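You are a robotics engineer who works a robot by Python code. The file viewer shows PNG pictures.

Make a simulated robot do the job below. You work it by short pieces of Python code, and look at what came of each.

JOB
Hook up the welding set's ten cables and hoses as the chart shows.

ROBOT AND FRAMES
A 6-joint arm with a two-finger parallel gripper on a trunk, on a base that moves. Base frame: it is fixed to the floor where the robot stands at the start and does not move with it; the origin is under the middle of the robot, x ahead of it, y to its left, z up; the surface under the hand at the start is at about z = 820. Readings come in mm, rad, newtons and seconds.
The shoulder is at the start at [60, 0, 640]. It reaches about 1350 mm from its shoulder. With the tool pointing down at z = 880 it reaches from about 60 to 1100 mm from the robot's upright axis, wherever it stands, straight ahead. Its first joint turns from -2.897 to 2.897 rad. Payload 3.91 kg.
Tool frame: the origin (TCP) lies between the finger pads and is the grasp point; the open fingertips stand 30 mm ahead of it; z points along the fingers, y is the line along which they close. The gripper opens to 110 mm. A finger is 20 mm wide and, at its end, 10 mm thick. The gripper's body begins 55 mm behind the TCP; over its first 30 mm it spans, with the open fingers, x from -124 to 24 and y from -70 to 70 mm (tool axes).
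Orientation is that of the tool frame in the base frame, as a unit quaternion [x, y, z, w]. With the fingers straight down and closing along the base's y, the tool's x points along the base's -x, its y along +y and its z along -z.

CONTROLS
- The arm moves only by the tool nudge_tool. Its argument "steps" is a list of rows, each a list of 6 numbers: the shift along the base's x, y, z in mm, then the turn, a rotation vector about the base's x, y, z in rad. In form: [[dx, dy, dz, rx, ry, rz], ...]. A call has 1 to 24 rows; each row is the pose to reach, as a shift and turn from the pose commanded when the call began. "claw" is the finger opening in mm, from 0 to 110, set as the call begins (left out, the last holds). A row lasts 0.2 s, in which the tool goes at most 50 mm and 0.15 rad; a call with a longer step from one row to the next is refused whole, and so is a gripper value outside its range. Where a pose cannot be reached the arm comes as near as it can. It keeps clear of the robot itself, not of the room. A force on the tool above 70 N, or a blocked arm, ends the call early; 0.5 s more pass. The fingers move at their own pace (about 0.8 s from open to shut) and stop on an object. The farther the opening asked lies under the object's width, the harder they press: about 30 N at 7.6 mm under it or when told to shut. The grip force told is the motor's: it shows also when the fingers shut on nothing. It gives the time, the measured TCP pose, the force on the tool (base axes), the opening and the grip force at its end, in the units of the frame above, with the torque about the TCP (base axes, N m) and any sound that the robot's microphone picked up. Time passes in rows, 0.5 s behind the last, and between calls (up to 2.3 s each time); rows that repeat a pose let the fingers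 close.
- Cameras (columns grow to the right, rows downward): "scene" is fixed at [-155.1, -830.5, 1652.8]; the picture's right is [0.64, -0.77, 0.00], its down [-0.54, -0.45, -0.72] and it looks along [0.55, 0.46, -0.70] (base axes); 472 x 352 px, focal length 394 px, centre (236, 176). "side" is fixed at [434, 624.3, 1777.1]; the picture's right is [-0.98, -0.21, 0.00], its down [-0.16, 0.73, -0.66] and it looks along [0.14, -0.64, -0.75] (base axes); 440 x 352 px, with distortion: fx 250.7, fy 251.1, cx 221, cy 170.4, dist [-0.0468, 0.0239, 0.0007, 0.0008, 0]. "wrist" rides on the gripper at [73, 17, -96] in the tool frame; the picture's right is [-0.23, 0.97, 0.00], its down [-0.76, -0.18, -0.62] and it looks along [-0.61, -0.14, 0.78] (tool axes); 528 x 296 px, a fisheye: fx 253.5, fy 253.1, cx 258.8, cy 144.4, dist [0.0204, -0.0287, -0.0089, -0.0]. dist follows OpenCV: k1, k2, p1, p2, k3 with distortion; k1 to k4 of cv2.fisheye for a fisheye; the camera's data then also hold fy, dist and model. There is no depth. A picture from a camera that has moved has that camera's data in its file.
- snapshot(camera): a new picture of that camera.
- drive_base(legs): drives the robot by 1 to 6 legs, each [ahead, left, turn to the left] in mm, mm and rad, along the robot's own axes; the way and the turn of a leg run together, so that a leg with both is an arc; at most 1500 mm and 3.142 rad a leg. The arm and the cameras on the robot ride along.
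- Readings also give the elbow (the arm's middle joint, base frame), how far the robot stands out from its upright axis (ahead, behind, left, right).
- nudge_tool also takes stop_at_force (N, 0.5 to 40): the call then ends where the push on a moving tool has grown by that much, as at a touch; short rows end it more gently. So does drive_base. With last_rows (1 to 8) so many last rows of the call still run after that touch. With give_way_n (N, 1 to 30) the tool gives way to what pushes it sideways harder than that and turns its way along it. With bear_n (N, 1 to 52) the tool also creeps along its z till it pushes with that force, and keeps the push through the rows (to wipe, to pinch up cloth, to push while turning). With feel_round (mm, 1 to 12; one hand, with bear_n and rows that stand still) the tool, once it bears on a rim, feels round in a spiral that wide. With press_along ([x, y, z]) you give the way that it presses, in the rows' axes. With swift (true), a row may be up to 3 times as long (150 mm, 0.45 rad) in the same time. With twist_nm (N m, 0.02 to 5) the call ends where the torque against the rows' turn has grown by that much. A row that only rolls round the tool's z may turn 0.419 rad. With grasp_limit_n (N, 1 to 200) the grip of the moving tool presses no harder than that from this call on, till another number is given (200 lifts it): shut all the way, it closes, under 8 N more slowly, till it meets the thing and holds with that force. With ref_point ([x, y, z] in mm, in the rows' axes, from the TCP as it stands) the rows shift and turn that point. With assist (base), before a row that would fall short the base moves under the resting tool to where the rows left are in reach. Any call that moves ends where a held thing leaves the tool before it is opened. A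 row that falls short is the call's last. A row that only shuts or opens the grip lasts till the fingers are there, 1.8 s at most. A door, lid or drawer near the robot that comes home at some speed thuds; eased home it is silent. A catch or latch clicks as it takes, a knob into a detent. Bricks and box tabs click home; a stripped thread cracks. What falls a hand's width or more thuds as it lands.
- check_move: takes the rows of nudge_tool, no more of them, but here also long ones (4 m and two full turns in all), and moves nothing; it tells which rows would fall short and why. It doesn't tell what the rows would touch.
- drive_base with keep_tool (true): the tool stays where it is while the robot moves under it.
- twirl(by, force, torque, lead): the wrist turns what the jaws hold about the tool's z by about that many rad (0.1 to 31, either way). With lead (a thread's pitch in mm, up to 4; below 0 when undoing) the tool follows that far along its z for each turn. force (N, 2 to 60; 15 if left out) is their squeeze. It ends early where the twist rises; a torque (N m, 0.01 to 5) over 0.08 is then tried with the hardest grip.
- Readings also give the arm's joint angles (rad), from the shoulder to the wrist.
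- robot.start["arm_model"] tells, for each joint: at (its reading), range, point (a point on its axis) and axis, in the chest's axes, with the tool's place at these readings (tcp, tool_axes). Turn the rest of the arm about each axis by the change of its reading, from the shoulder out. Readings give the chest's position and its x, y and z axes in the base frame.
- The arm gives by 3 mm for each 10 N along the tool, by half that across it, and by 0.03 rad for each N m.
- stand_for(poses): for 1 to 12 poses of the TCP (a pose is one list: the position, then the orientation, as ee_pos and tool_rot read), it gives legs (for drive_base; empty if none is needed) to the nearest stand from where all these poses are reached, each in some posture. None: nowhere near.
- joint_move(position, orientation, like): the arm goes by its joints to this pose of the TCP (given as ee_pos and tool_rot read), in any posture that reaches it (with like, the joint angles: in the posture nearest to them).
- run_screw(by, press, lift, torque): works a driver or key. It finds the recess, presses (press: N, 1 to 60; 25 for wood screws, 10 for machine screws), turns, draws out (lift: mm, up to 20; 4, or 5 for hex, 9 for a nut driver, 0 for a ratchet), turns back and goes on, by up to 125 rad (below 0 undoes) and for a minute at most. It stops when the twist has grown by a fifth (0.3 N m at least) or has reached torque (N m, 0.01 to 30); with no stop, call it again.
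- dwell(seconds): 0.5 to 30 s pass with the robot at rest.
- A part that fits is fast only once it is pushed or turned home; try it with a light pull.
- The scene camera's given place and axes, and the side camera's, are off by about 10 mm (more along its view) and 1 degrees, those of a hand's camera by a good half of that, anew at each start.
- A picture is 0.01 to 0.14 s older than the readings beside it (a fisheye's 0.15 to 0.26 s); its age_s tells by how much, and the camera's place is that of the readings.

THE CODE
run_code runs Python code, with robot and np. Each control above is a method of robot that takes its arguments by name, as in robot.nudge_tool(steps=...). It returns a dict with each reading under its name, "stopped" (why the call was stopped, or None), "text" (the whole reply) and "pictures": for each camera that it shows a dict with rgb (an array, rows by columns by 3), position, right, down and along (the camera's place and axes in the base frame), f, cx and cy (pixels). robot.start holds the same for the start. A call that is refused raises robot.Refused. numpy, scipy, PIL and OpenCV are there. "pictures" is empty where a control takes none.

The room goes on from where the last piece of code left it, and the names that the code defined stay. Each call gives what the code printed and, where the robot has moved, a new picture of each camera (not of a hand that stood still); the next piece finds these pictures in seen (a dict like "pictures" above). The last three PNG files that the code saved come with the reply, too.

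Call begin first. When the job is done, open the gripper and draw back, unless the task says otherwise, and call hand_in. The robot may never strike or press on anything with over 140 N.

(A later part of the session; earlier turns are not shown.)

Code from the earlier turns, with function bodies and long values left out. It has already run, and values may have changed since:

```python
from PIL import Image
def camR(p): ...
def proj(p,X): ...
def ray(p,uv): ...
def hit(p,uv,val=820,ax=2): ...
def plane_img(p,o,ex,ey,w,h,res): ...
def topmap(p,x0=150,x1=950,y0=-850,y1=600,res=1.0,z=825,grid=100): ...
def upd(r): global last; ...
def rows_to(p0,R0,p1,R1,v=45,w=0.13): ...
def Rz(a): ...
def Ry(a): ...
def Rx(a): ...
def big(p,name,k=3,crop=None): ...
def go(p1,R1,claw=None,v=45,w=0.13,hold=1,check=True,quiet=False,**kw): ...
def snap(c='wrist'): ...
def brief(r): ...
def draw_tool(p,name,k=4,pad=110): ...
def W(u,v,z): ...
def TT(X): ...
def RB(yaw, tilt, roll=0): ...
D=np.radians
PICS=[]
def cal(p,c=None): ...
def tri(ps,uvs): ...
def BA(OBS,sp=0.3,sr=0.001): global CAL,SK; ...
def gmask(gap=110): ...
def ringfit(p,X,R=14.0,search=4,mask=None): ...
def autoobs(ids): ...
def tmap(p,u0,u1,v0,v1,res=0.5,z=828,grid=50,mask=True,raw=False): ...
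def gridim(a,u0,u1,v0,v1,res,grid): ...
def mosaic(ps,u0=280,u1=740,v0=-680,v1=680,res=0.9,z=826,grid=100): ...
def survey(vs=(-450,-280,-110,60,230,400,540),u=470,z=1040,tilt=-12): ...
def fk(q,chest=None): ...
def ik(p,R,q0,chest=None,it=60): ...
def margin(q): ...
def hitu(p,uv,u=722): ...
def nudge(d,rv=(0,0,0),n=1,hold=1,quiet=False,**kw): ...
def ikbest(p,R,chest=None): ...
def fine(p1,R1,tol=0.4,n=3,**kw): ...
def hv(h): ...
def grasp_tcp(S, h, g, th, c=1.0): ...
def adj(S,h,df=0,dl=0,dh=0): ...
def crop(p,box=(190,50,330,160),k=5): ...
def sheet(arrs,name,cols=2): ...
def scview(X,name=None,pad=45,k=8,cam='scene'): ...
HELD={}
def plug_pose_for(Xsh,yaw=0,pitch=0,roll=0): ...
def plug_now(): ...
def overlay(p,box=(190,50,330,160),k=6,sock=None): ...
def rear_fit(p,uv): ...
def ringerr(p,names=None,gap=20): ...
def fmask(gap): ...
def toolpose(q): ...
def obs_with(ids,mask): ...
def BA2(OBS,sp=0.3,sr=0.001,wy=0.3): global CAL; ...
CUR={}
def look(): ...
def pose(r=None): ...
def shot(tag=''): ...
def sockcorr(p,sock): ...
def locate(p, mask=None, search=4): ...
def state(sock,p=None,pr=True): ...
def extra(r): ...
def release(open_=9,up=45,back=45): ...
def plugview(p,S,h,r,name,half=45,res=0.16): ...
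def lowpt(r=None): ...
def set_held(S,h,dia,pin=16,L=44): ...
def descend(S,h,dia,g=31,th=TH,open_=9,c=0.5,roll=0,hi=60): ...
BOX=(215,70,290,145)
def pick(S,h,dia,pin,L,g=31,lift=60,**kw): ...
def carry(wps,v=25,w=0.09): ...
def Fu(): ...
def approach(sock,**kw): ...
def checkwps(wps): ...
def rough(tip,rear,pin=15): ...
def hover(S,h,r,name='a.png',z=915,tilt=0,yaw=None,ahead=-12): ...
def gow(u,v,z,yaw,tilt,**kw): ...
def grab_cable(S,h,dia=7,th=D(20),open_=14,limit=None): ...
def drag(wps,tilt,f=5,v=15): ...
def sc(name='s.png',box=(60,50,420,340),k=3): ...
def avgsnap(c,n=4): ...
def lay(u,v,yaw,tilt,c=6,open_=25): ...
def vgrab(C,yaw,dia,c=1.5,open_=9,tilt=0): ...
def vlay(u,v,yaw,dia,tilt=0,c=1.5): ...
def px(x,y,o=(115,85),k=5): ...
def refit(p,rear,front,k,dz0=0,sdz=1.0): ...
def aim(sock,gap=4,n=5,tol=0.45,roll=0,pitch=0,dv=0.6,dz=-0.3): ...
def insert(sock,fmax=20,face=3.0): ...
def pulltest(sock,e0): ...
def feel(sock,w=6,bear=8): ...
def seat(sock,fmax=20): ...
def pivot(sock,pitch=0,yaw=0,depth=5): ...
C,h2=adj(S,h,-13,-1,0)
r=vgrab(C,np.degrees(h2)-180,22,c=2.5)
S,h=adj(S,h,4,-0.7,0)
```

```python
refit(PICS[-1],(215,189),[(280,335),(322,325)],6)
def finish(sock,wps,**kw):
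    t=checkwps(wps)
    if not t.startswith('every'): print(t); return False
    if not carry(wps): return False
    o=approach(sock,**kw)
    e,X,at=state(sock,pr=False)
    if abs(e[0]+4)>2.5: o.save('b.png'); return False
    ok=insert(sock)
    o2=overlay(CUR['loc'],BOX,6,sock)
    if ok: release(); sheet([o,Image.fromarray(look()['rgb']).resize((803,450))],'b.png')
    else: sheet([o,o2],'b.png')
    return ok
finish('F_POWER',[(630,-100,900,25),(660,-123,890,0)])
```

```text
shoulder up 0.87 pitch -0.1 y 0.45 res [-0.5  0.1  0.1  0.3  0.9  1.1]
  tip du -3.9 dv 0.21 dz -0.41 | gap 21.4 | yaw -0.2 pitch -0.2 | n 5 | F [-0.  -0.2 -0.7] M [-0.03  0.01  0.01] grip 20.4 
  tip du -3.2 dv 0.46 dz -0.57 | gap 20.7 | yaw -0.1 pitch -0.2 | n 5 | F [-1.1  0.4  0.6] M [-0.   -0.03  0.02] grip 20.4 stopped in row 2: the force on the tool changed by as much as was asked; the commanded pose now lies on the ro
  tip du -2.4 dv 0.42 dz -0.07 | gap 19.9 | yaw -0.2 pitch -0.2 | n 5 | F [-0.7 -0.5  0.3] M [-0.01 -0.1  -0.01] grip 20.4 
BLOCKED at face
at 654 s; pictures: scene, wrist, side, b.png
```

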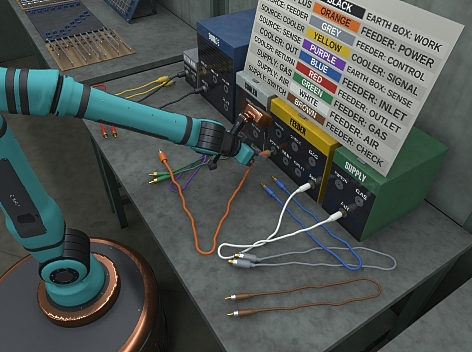

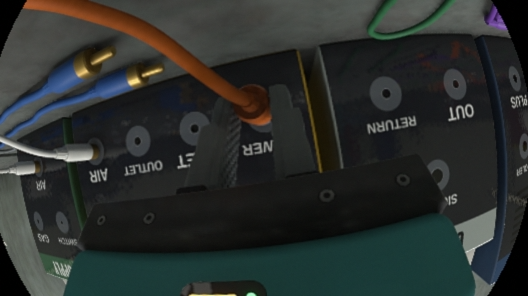

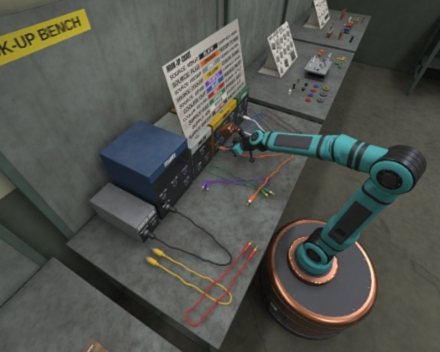

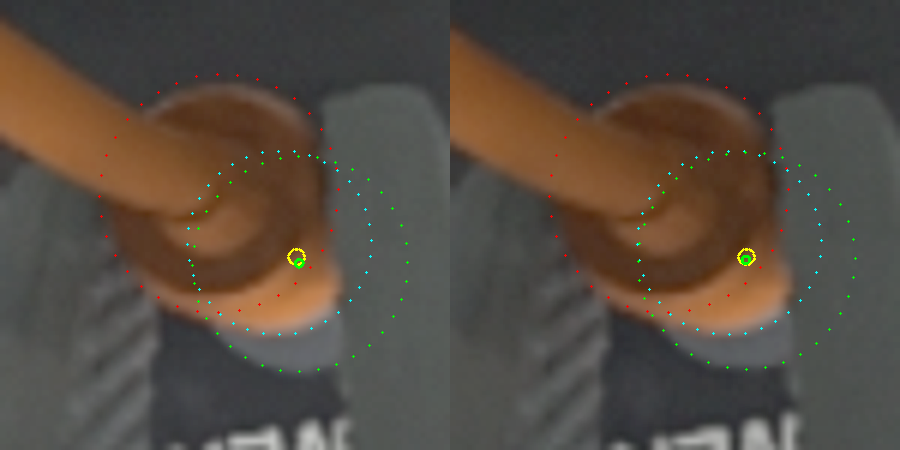

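```python
def insert(sock,fmax=20,face=3.0):
    e,X,at=state(sock,pr=False)
    for i in range(6):
        r=nudge(W(max(2.0,-e[0]+5.5) if (i==0 or e[0]<-1) else 2.5,0,0),n=8 if e[0]<-1 else 3,hold=3,stop_at_force=9,quiet=True); e,X,at=state(sock)
        if e[0]>=face: break
        if Fu()<-5:
            print('BLOCKED at face'); nudge(W(-3+Fu()/3.3,0,0),n=2,quiet=True); return False
    else: return False
    return seat(sock,fmax)
def finish2(sock,**kw):
    aim(sock,**kw); ok=insert(sock); o2=overlay(CUR['loc'],BOX,6,sock)
    if ok: release(); sheet([o2,Image.fromarray(look()['rgb']).resize((803,450))],'b.png')
    else: o2.save('b.png')
    return ok
finish2('F_POWER')
```

```text
tip du -3.6 dv 0.19 dz -0.08 | gap 21.1 | yaw -0.1 pitch 0.0 | n 5 | F [ 0.1 -0.1 -0.4] M [0.03 0.03 0.01] grip 20.4 
  tip du 3.8 dv 0.46 dz 0.57 | gap 13.7 | yaw -0.1 pitch -0.0 | n 5 | F [-3.8 -0.4  0.1] M [ 0.02  0.04 -0.01] grip 20.4 
  tip du 7.5 dv 0.46 dz 0.56 | gap 10.0 | yaw -0.1 pitch 0.1 | n 5 | F [-4.1  0.2  1.8] M [-0.02 -0.01  0.01] grip 20.4 
  tip du 9.5 dv 0.44 dz 0.57 | gap 8.0 | yaw -0.0 pitch -0.3 | n 5 | F [-11.3   0.9  -0.9] M [0.04 0.19 0.07] grip 20.4 
  tip du 11.9 dv 0.45 dz 0.56 | gap 5.6 | yaw -0.1 pitch -0.2 | n 5 | F [-9.9 -0.1  0.2] M [-0.03  0.09  0.  ] grip 20.4 
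  tip du 12.9 dv 0.44 dz 0.54 | gap 4.6 | yaw -0.1 pitch -0.2 | n 5 | F [-9.7  0.6  0.6] M [0.02 0.1  0.08] grip 20.4 heard: snap
  tip du 14.0 dv 0.45 dz 0.56 | gap 3.5 | yaw -0.1 pitch -0.1 | n 5 | F [-11.1   0.2   0.5] M [0.   0.09 0.02] grip 20.4 
  tip du 14.0 dv 0.43 dz 0.56 | gap 3.5 | yaw -0.1 pitch -0.2 | n 5 | F [-15.3   1.4   0.8] M [-0.01  0.16  0.  ] grip 20.4 
  tip du 14.0 dv 0.55 dz 0.53 | gap 3.5 | yaw -0.3 pitch 0.3 | n 5 | F [ 6.6 -0.6  0.7] M [-0.01 -0.16 -0.06] grip 20.4 
SEATED F_POWER pull 6.6 moved 0.0
released  [-0.2, -0.3, 0.0]
at 676 s; pictures: scene, wrist, side, b.png
```

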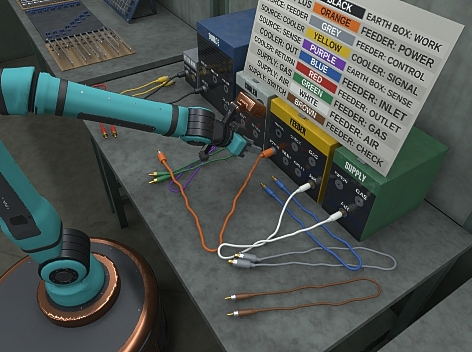

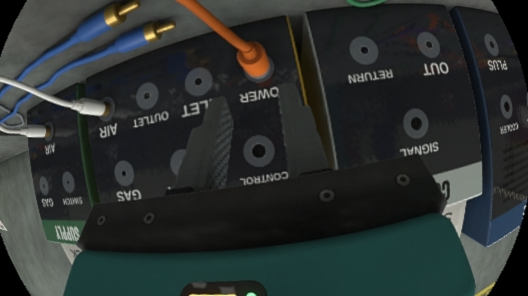

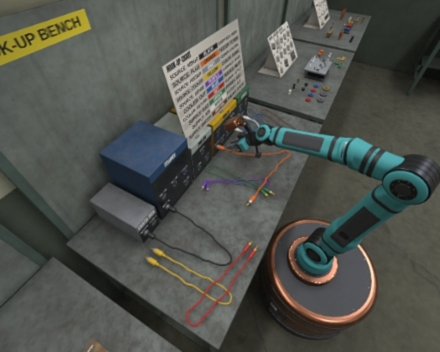

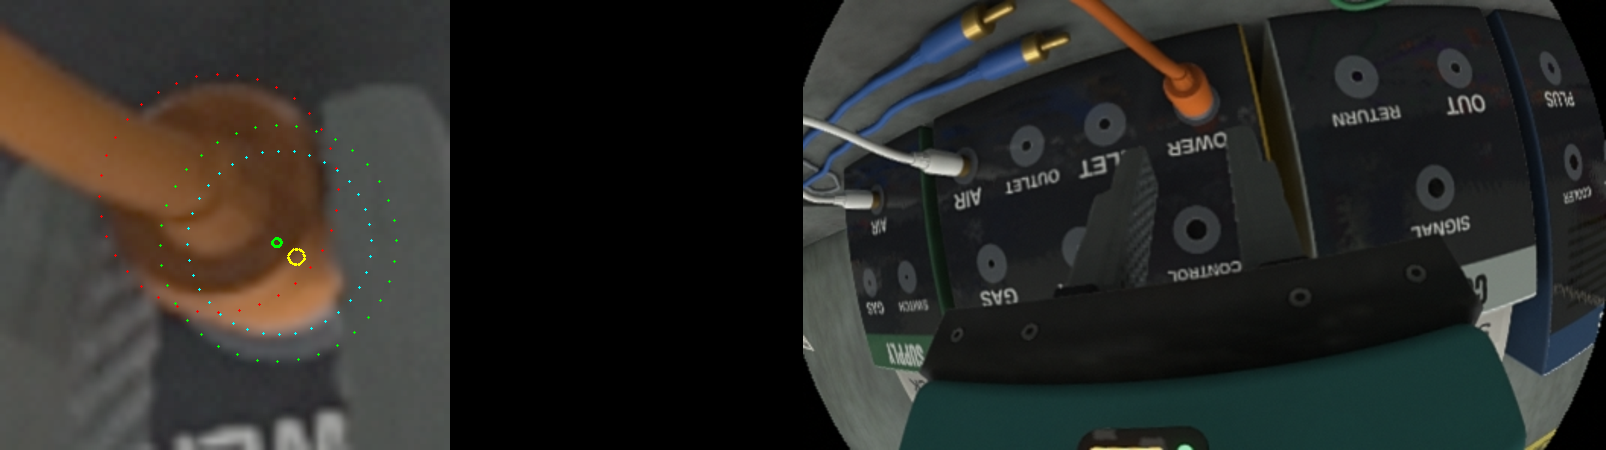

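```python
gow(560,-60,1000,0,30,claw=110)
gow(570,60,960,60,10)
go(W(610,115,925),RB(D(115),0,D(-15)),quiet=True); p=shot('x')
t,R=pose(); print(TT(R[:,2]),TT(R[:,1]))
tmap(p,590,710,20,170,0.18,826.5,10).save('a.png')
```

```text
[ 0.234  0.108 -0.966] [-0.877 -0.406 -0.258]
at 682 s; pictures: scene, wrist, side, a.png
```

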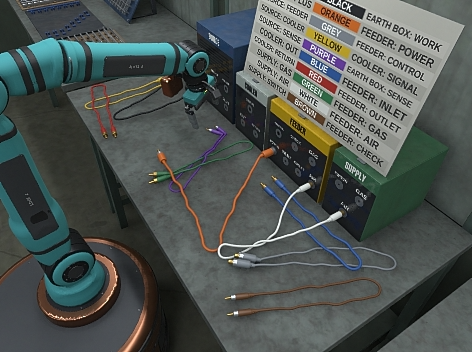

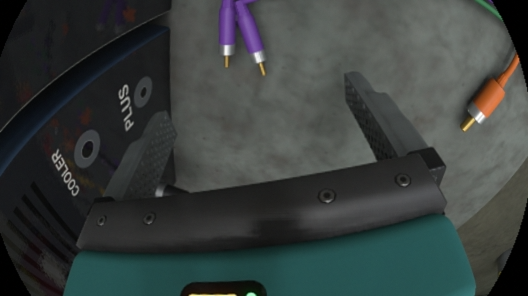

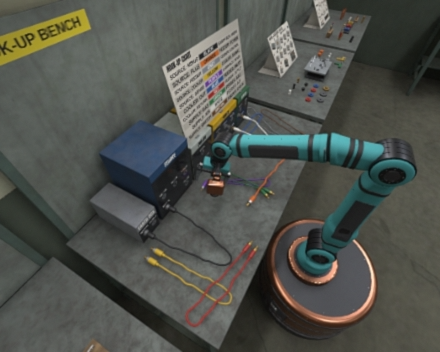

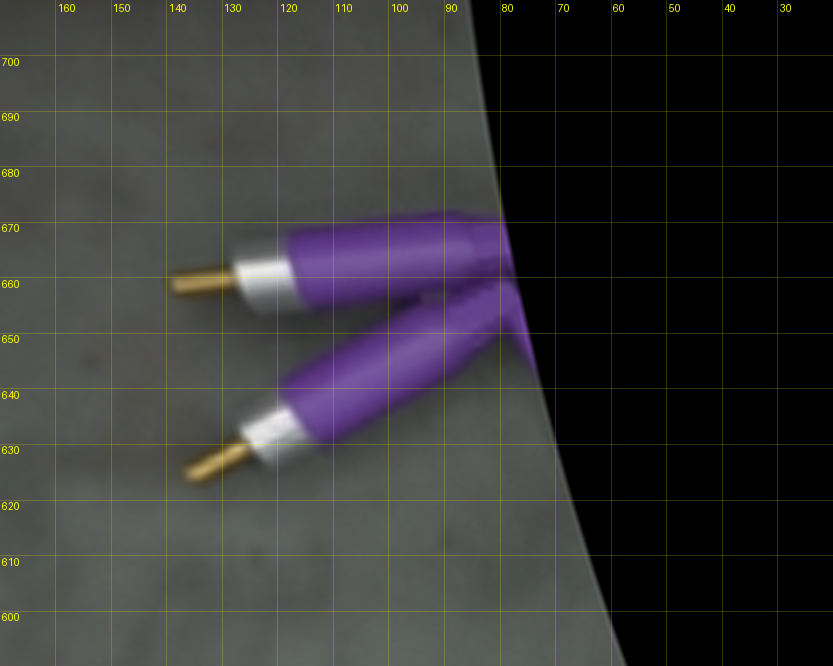

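```python
S=(630.5,124.5);h=D(118)
C,_=adj(S,h,-7,0.7)
r=vgrab(C,118,12.5,c=1.0,open_=4.5)
if r['finger_gap']>8:
    ok=drag([(630,122,900,118),(590,180,905,90),(575,230,890,60)],0,f=4,v=25)
    if ok:
        vlay(575,230,60,12.5,c=1.0)
        S,h=adj((575,230),D(60),7,0)
        hover(S,h,6.3,'a.png',z=915)
sc(box=(115,85,295,255),k=4)
```

```text
low 1.8
gap 12.7 29.6 [0.8, 0.3, 0.3]
(630, 122, 900) [-0.369  0.513 -0.4  ] 12.9 
(590, 180, 905) [-0.59   0.549 -0.1  ] 12.5 
(575, 230, 890) [ 0.758 -0.078  0.6  ] 12.5 
low 2.5
at 705 s; pictures: scene, wrist, side, a.png, s.png
```

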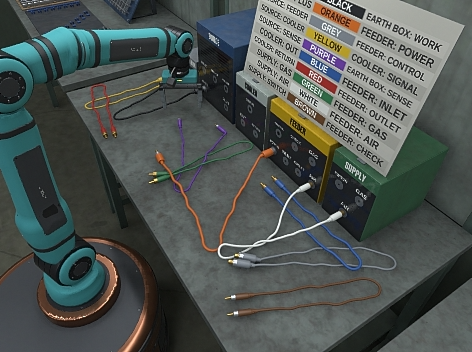

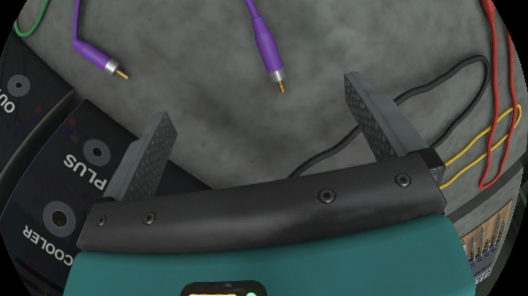

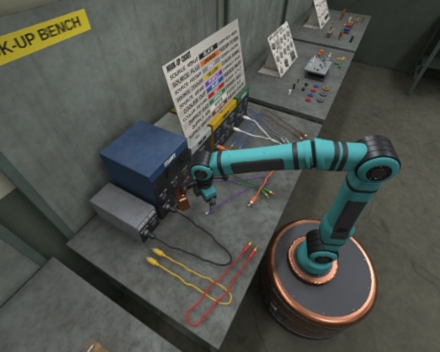

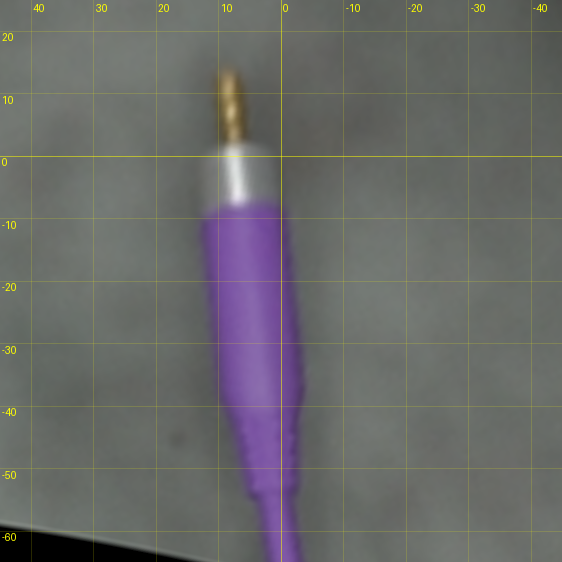

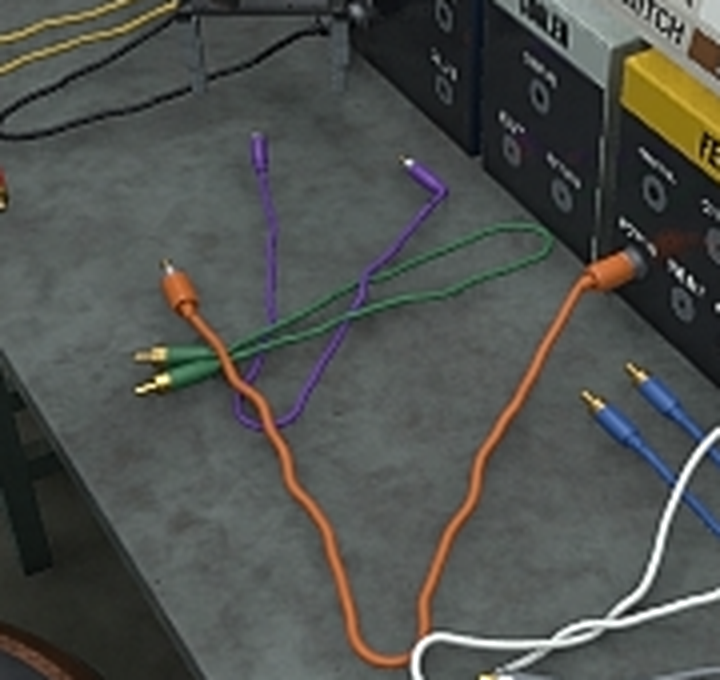

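```python
S,h=adj(S,h,1.5,7.1,6)
gow(560,210,940,66,40)
pick(S,h,12.7,12,40,g=29,c=0.0)
```

```text
err [-0.183  1.398  0.183] low 0.2 F [-0.4, 0.2, 0.5] [0.02, -0.01, 0.0] q [0.227, -0.175, 0.0, 2.316, 1.147, 0.859, -1.808]
held [-11.777   0.7    50.873] 51.982747034055045
gap 12.4 30.2 [-0.9, -0.3, -0.4]
at 717 s; pictures: scene, wrist, side, a.png
```

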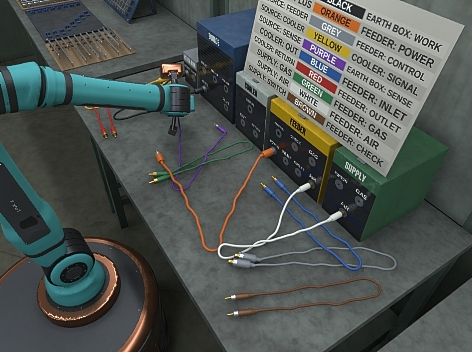

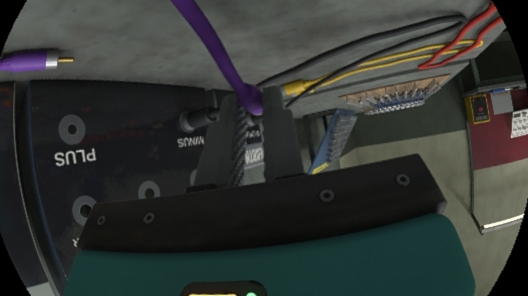

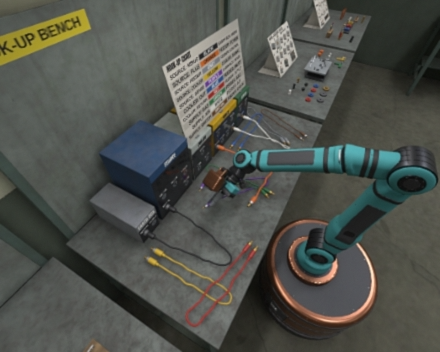

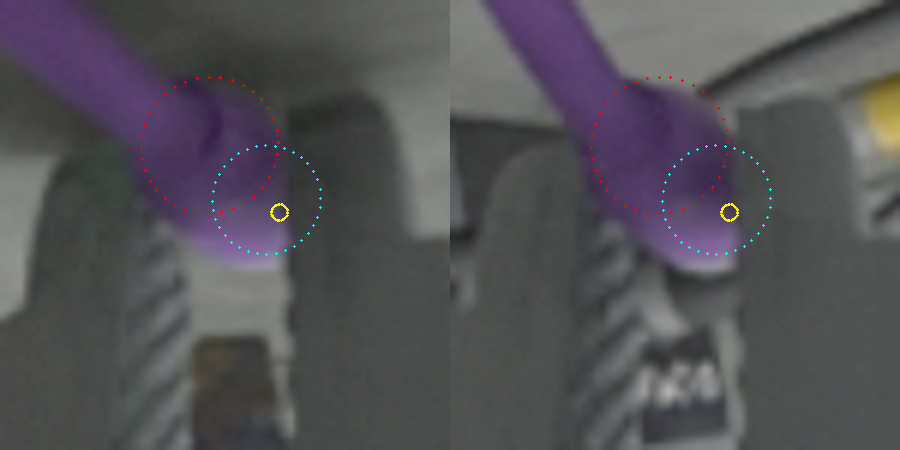

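```python
def upvec(): a=HELD['ax']; return np.array([-a[2],0,a[0]])
HELD['dia']=14; HELD['sh']=HELD['sh']+upvec()*0.9; print(TT(pose()[1]@upvec()))
def finish(sock,wps,**kw):
    t=checkwps(wps)
    if not t.startswith('every'): print(t); return False
    if not carry(wps): return False
    o=approach(sock,**kw)
    e,X,at=state(sock,pr=False)
    if not -7<e[0]<0.5: o.save('b.png'); return False
    ok=insert(sock)
    o2=overlay(CUR['loc'],BOX,6,sock)
    if ok: release(); np_=np.hstack([np.array(o),np.array(Image.fromarray(look()['rgb']).resize((803,450)))]); Image.fromarray(np_).save('b.png')
    else: sheet([o,o2],'b.png')
    return ok
finish('E_SENSE',[(580,310,930,40),(610,390,930,10),(660,397,890,0)])
```

```text
[-0.001 -0.001  1.   ]
  tip du -4.5 dv 0.41 dz -0.59 | gap 16.5 | yaw 0.0 pitch -0.0 | n 4 | F [-0.  -0.3 -0.4] M [0.02 0.01 0.02] grip 12.4 
  tip du 4.3 dv 0.84 dz -0.23 | gap 7.7 | yaw -0.0 pitch 0.0 | n 4 | F [-3.7 -1.3  1. ] M [-0.    0.01 -0.03] grip 12.4 
  tip du 6.5 dv 0.72 dz -0.23 | gap 5.5 | yaw 0.1 pitch -0.1 | n 4 | F [-5.9 -0.6  0.8] M [-0.02  0.07 -0.01] grip 12.4 
  tip du 10.4 dv 0.89 dz -0.21 | gap 1.6 | yaw -0.1 pitch -0.3 | n 4 | F [-10.8  -2.6   0.1] M [-0.07  0.15 -0.07] grip 12.4 
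  tip du 11.5 dv 0.81 dz -0.23 | gap 0.5 | yaw 0.1 pitch -0.3 | n 4 | F [-10.1  -1.2   0.2] M [-0.    0.15 -0.02] grip 12.4 heard: snap
  tip du 13.0 dv 0.80 dz -0.25 | gap -1.0 | yaw 0.1 pitch -0.2 | n 4 | F [-10.8   0.3   0.1] M [0.   0.2  0.01] grip 12.4 
  tip du 13.0 dv 0.77 dz -0.23 | gap -1.0 | yaw 0.0 pitch -0.4 | n 4 | F [-14.9  -1.5  -0.1] M [-0.03  0.25 -0.03] grip 12.4 
  tip du 12.6 dv 0.82 dz -0.23 | gap -0.6 | yaw 0.1 pitch 0.4 | n 4 | F [ 3.8 -0.6  1.4] M [ 0.05 -0.14  0.05] grip 12.4 
SEATED E_SENSE pull 3.8 moved -0.36
released  [0.0, -0.7, -0.1]
at 744 s; pictures: scene, wrist, side, b.png
```

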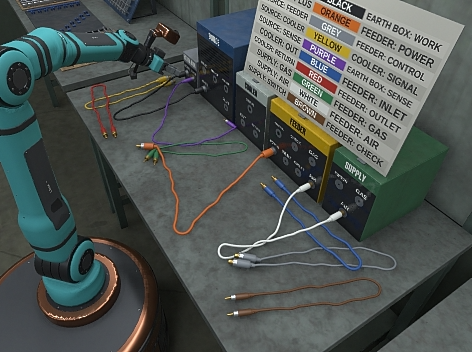

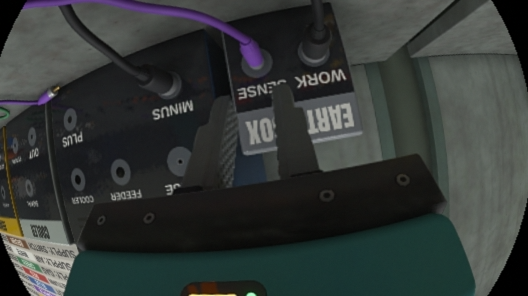

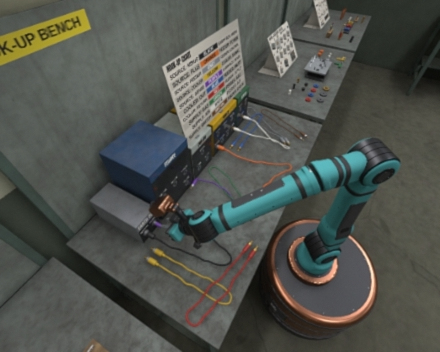

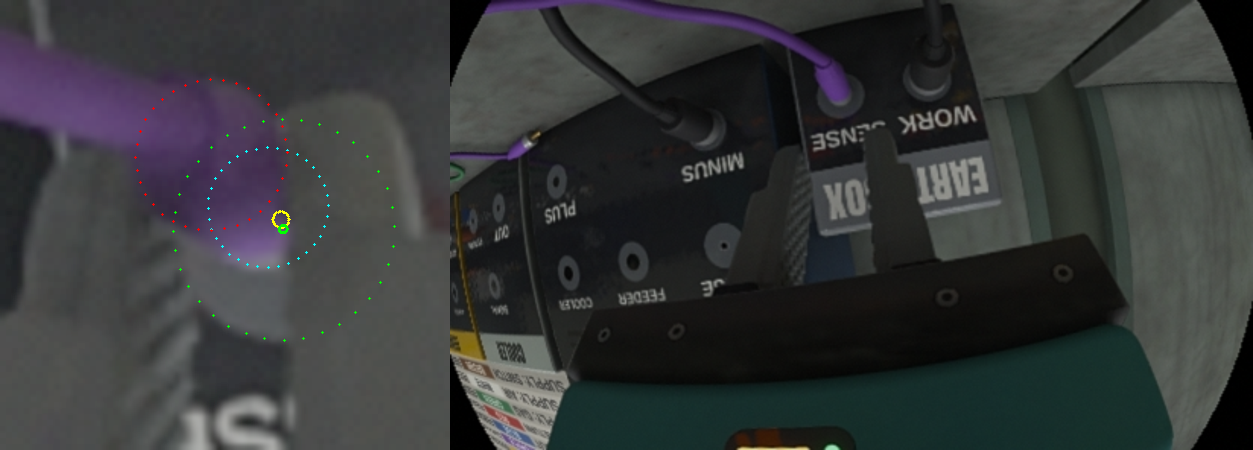

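```python
def release(open_=9,up=45,back=45):
    nudge(W((Fu()+9)/3.3,0,0),n=3,hold=2,quiet=True,stop_at_force=18); f1=Fu()
    nudge(W(Fu()/3.3,0,0),hold=1,quiet=True)
    nudge([0,0,0],hold=3,claw=HELD['dia']+open_,quiet=True)
    r=upd(robot.nudge_tool(steps=[list(W(-3,0,8))+[0,0,0],list(W(-8,0,18))+[0,0,0],list(W(-20,0,32))+[0,0,0],list(W(-back,0,up))+[0,0,0],list(W(-back,0,up))+[0,0,0]]))
    print('released after push',round(f1,1),extra(r),r['wrist_force'])
gow(560,350,1040,0,20,claw=110)
ps=[]
for u,v in [(570,110),(430,110)]:
    gow(u,v,1000,0,-3); ps.append(shot('x'))
mosaic(ps,310,730,-120,330,0.45,grid=50).save('m.png')
```

```text
at 750 s; pictures: scene, wrist, side, m.png
```

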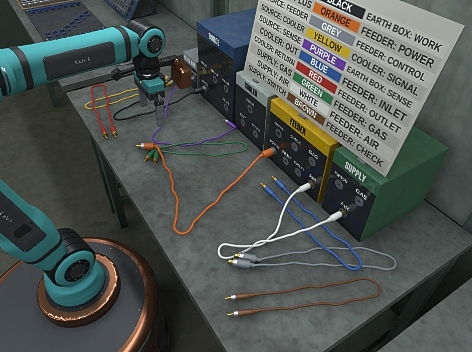

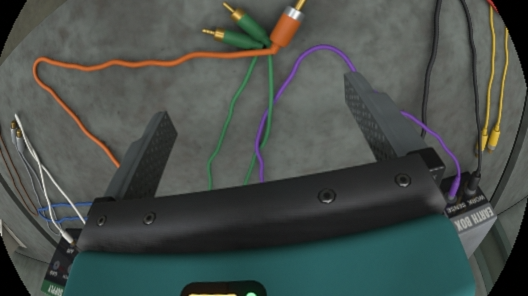

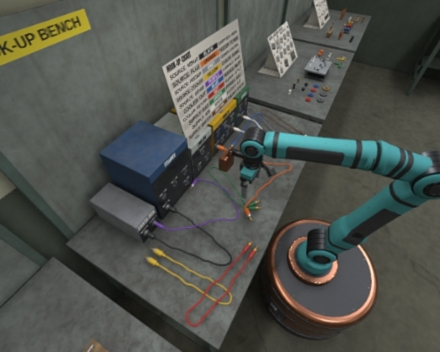

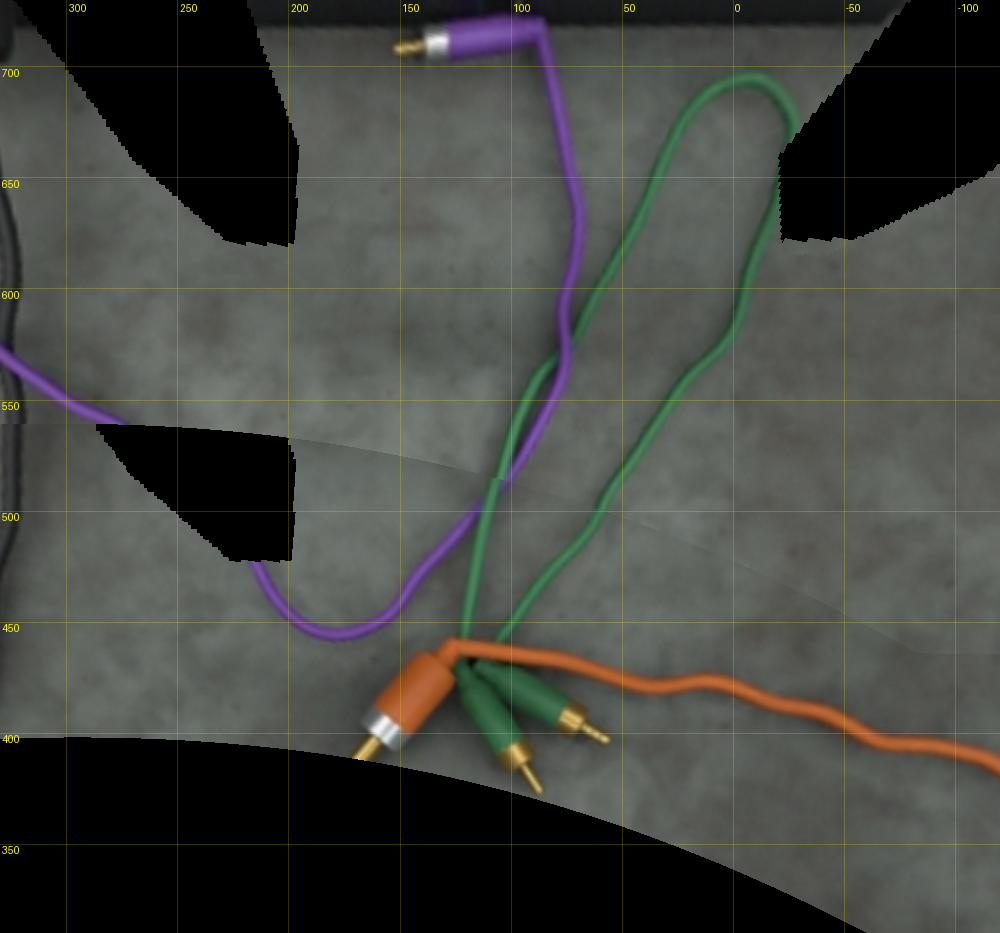

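```python
gow(470,130,930,-42,0); p=shot('x'); tmap(p,420,560,60,220,0.3,823,20).save('a.png')
```

```text
at 752 s; pictures: scene, wrist, side, a.png
```

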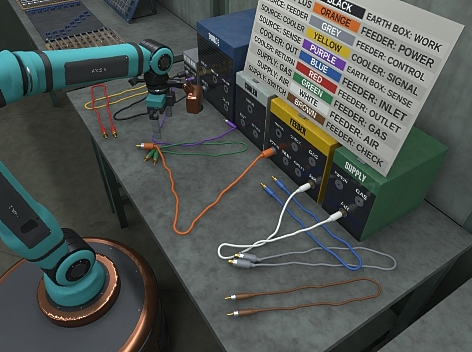

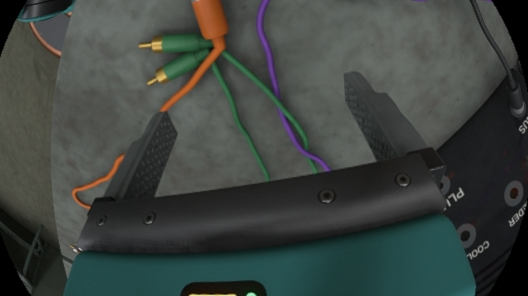

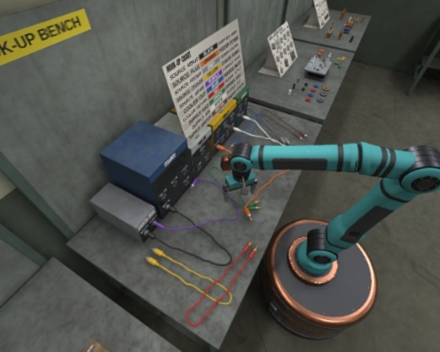

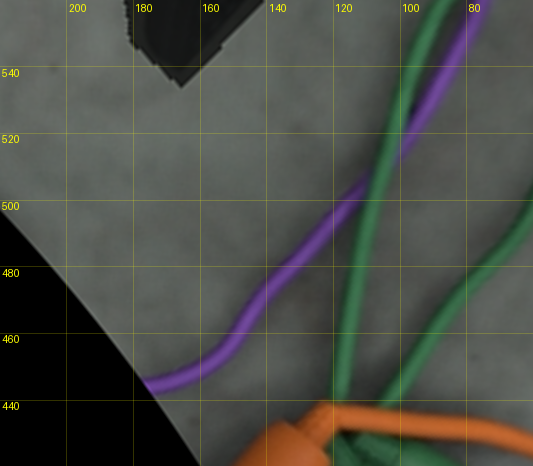

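```python
r=grab_cable((468,144),D(-40),dia=5,th=D(5),open_=9)
if r['finger_gap']>2.5:
    drag([(460,152,880,-40),(400,220,900,-55),(400,330,910,-75)],5,f=3.5)
sc(box=(95,75,275,225),k=5)
```

```text
err [ 1.007  1.393 -0.95 ] low -0.7 F [-0.2, 0.4, -0.7] [0.0, 0.01, -0.01] q [-0.023, -0.25, 0.0, 2.215, -0.086, 1.133, 1.065]
gap 5.1 29.5
(460, 152, 880) [-0.537  0.042 -0.6  ] 5.1 
(400, 220, 900) [-0.257 -0.185 -0.1  ] 5.1 
(400, 330, 910) [ 0.405 -0.293  0.2  ] 5.1
at 772 s; pictures: scene, wrist, side, s.png
```

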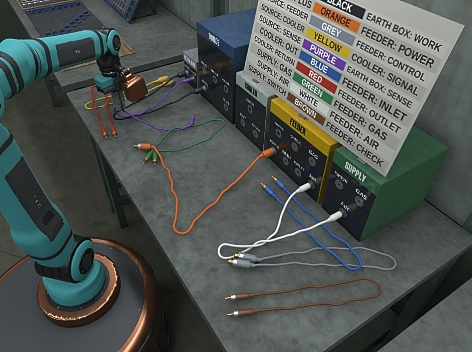

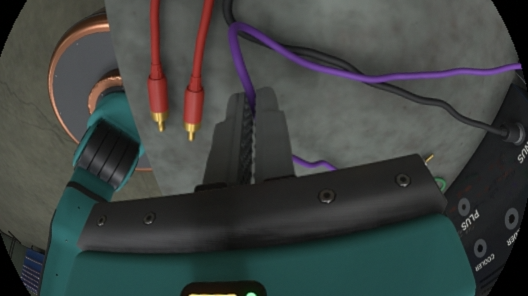

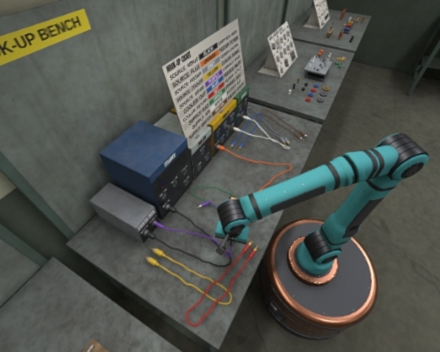

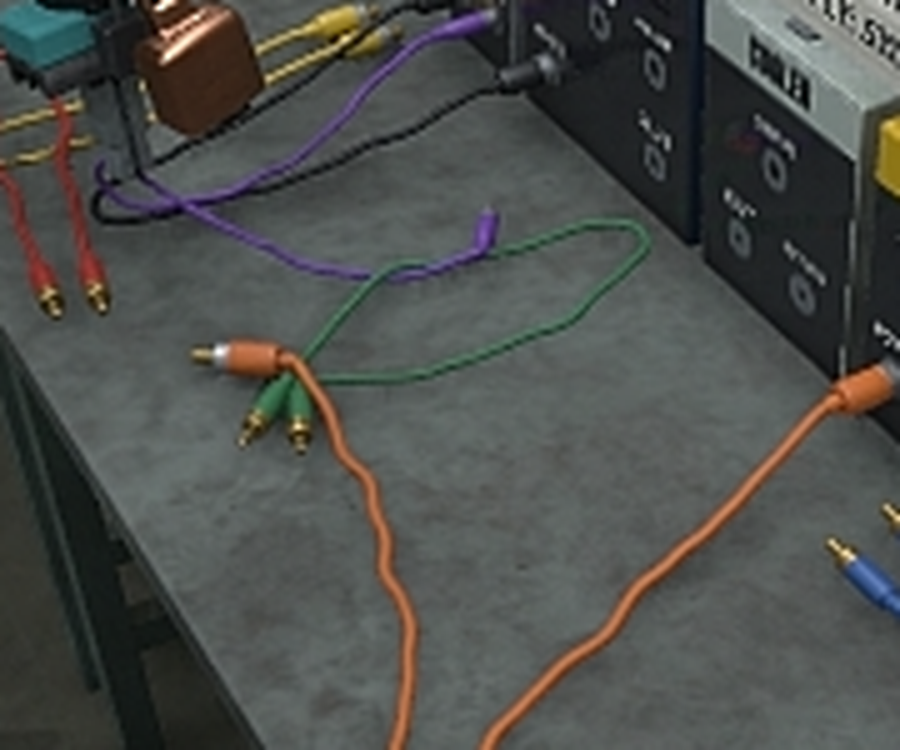

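```python
drag([(400,400,905,-80),(405,460,900,-85)],5,f=3.5)
sc(box=(85,70,265,200),k=5)
```

```text
(400, 400, 905) [ 0.28  -0.227  0.9  ] 5.1 
(405, 460, 900) [ 0.316 -0.006  0.3  ] 5.1
at 779 s; pictures: scene, wrist, side, s.png
```

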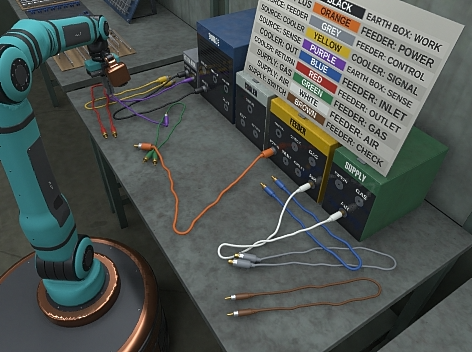

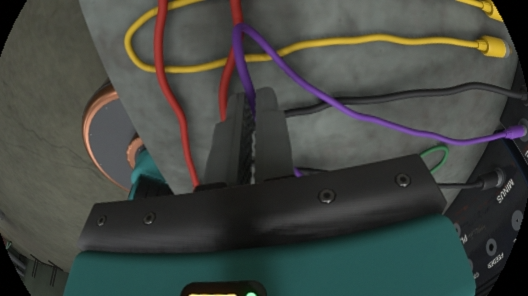

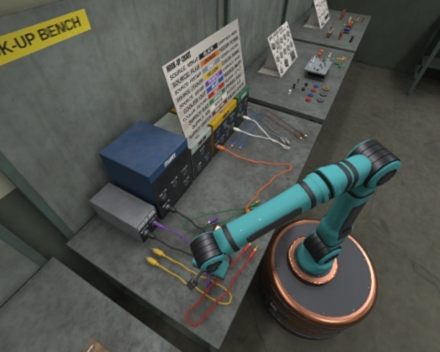

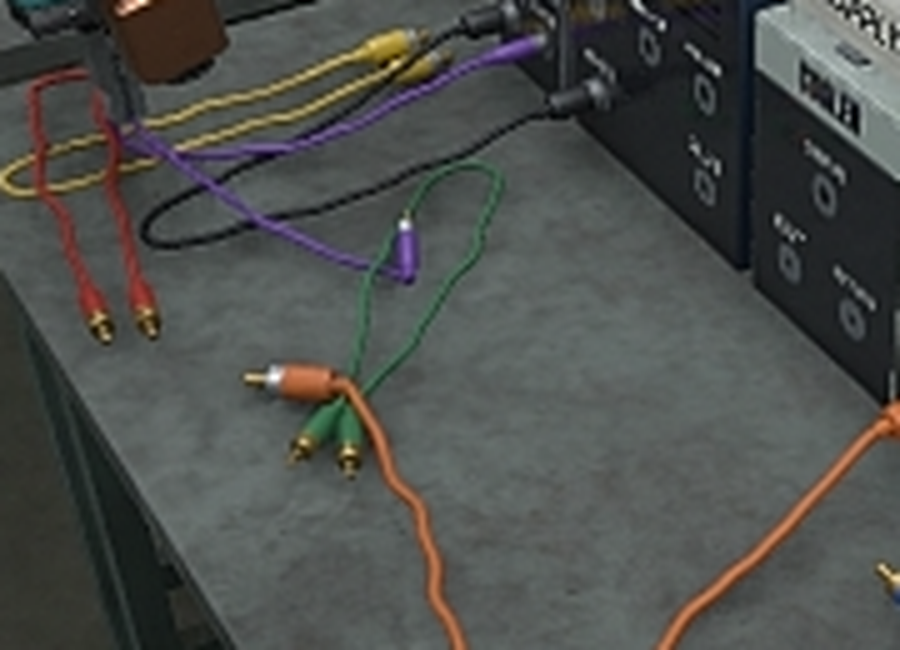

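```python
gow(460,400,900,-70,5); lay(470,385,-65,5,c=14,open_=22)
gow(480,250,1000,-20,0,claw=110)
ps=[]
for u,v in [(560,200),(440,170)]:
    gow(u,v,980,0,-3); ps.append(shot('x'))
mosaic(ps,330,700,20,420,0.4,grid=50).save('m.png')
```

```text
at 790 s; pictures: scene, wrist, side, m.png
```

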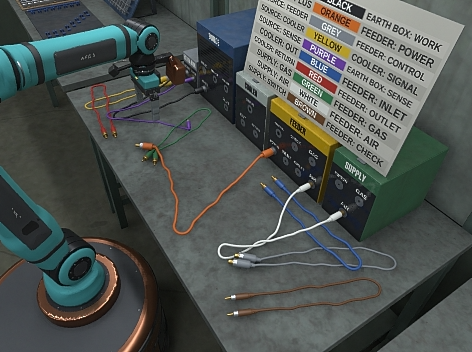

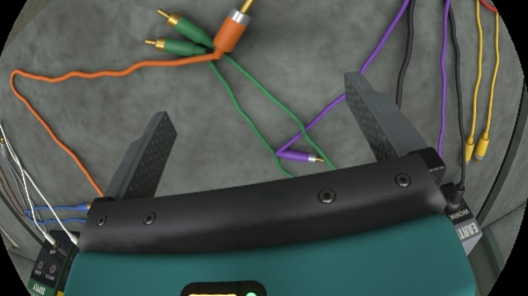

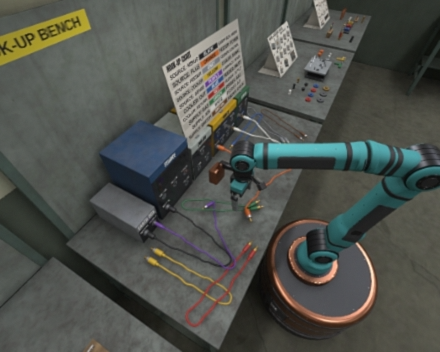

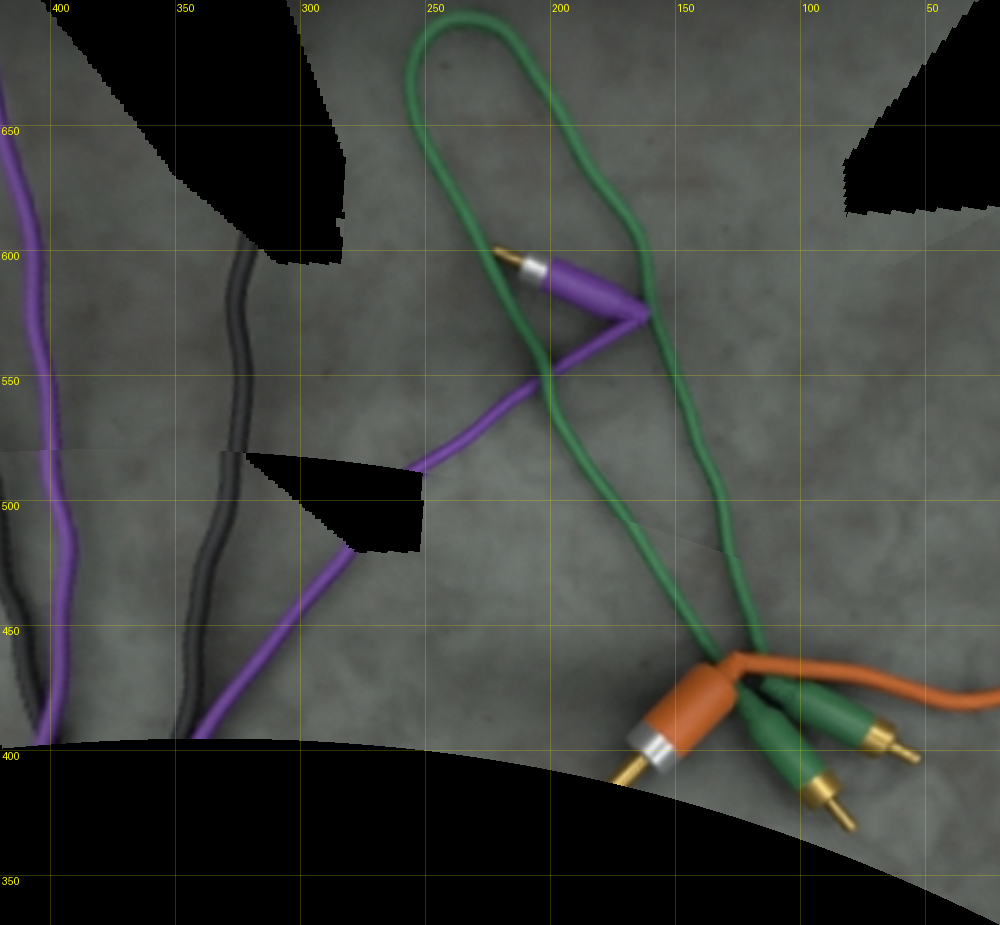

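```python
S=(397,160);h=D(135)
im=hover(S,h,12,None,z=920,yaw=h-np.pi,ahead=22)
im.save('a.png')
```

```text
at 793 s; pictures: scene, wrist, side, a.png
```

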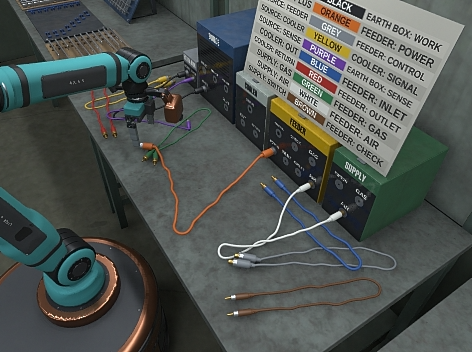

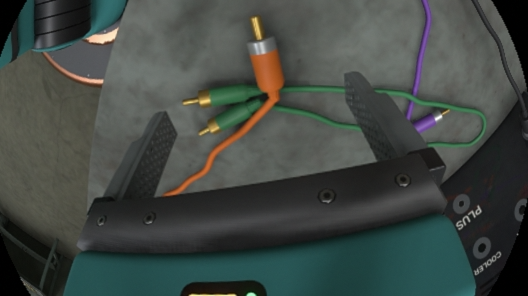

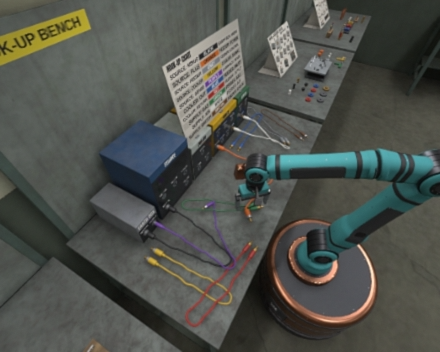

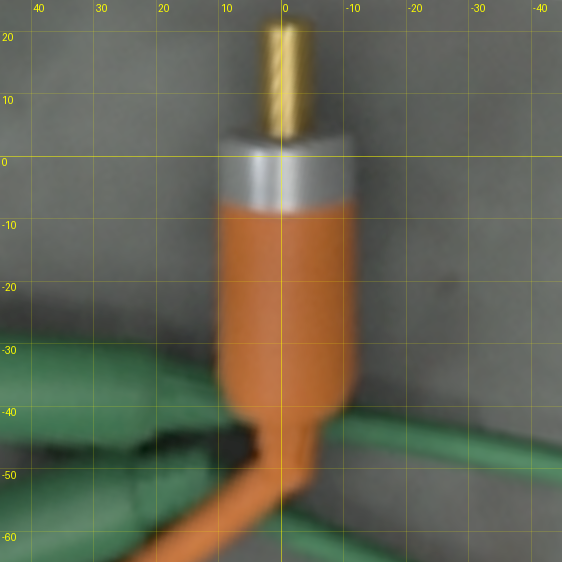

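```python
C,h2=adj(S,h,-13,-0.8,0)
r=vgrab(C,np.degrees(h2)-180,22,c=2.5)
if r['finger_gap']>17:
    ok=drag([(410,145,920,-45),(500,90,930,-100),(565,50,890,-135)],0,f=4,v=25)
    if ok:
        vlay(565,50,-135,22,c=2.5)
        S,h=adj((565,50),D(45),15,0)
        gow(540,50,950,-45,0)
        hover(S,h,11,'a.png',z=920)
```

```text
low 2.8
gap 20.7 30.0 [0.1, 0.1, 0.8]
(410, 145, 920) [-0.418 -0.34  -1.2  ] 20.7 
(500, 90, 930) [ 0.227  0.28  -1.2  ] 20.7 
(565, 50, 890) [ 0.161  0.155 -1.2  ] 20.7 
t 814.0 pos [556.3, -119.6, 853.2] F [-0.5, 0.1, 1.0] M [0.05, -0.02, -0.02] gap 20.7 29.8 stop stopped in row 8: the force on the tool changed by as much as was asked; the commanded pose now lies on the row's line, as far along as the tool got q [ 0.24 -0.1   0.    2.08  0.    1.17  2.41]
   >> stopped in row 8: the force on the tool changed by as much as was asked; the commanded pose now lies on the row's line, as far along as the tool got
low 3.2
at 824 s; pictures: scene, wrist, side, a.png
```

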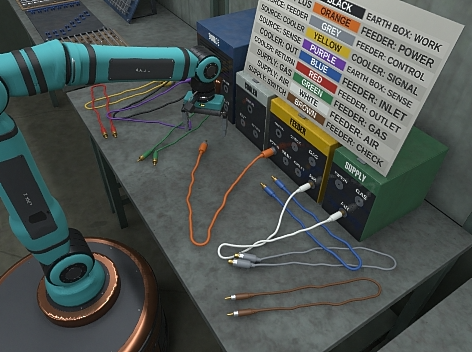

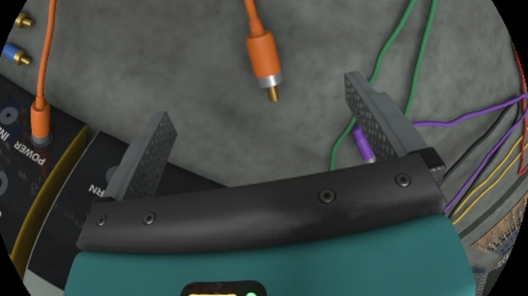

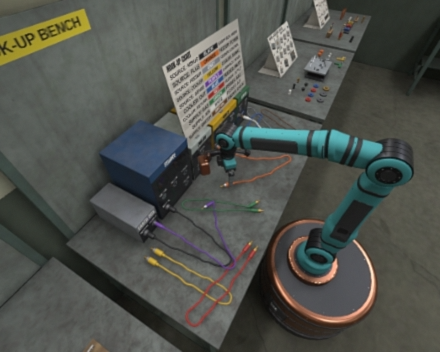

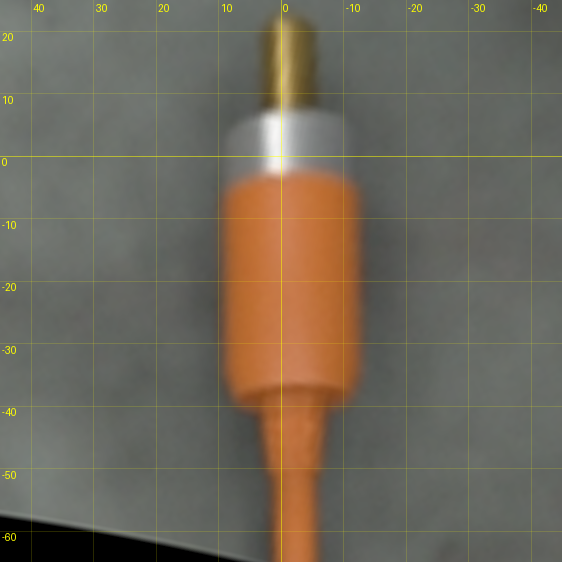

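```python
S,h=adj(S,h,4.5,-1.3,0.8)
gow(560,40,930,46,35)
pick(S,h,21.5,17.5,44,g=30)
```

```text
err [-0.761  0.12  -0.603] low -0.2 F [0.7, 0.2, 0.3] [0.01, -0.02, 0.01] q [0.578, -0.244, 0.0, 2.374, 1.134, 0.869, -1.794]
held [-16.329   0.7    49.109] 52.284995207645636
gap 20.7 30.1 [-0.4, -0.5, -0.1]
at 837 s; pictures: scene, wrist, side, a.png
```

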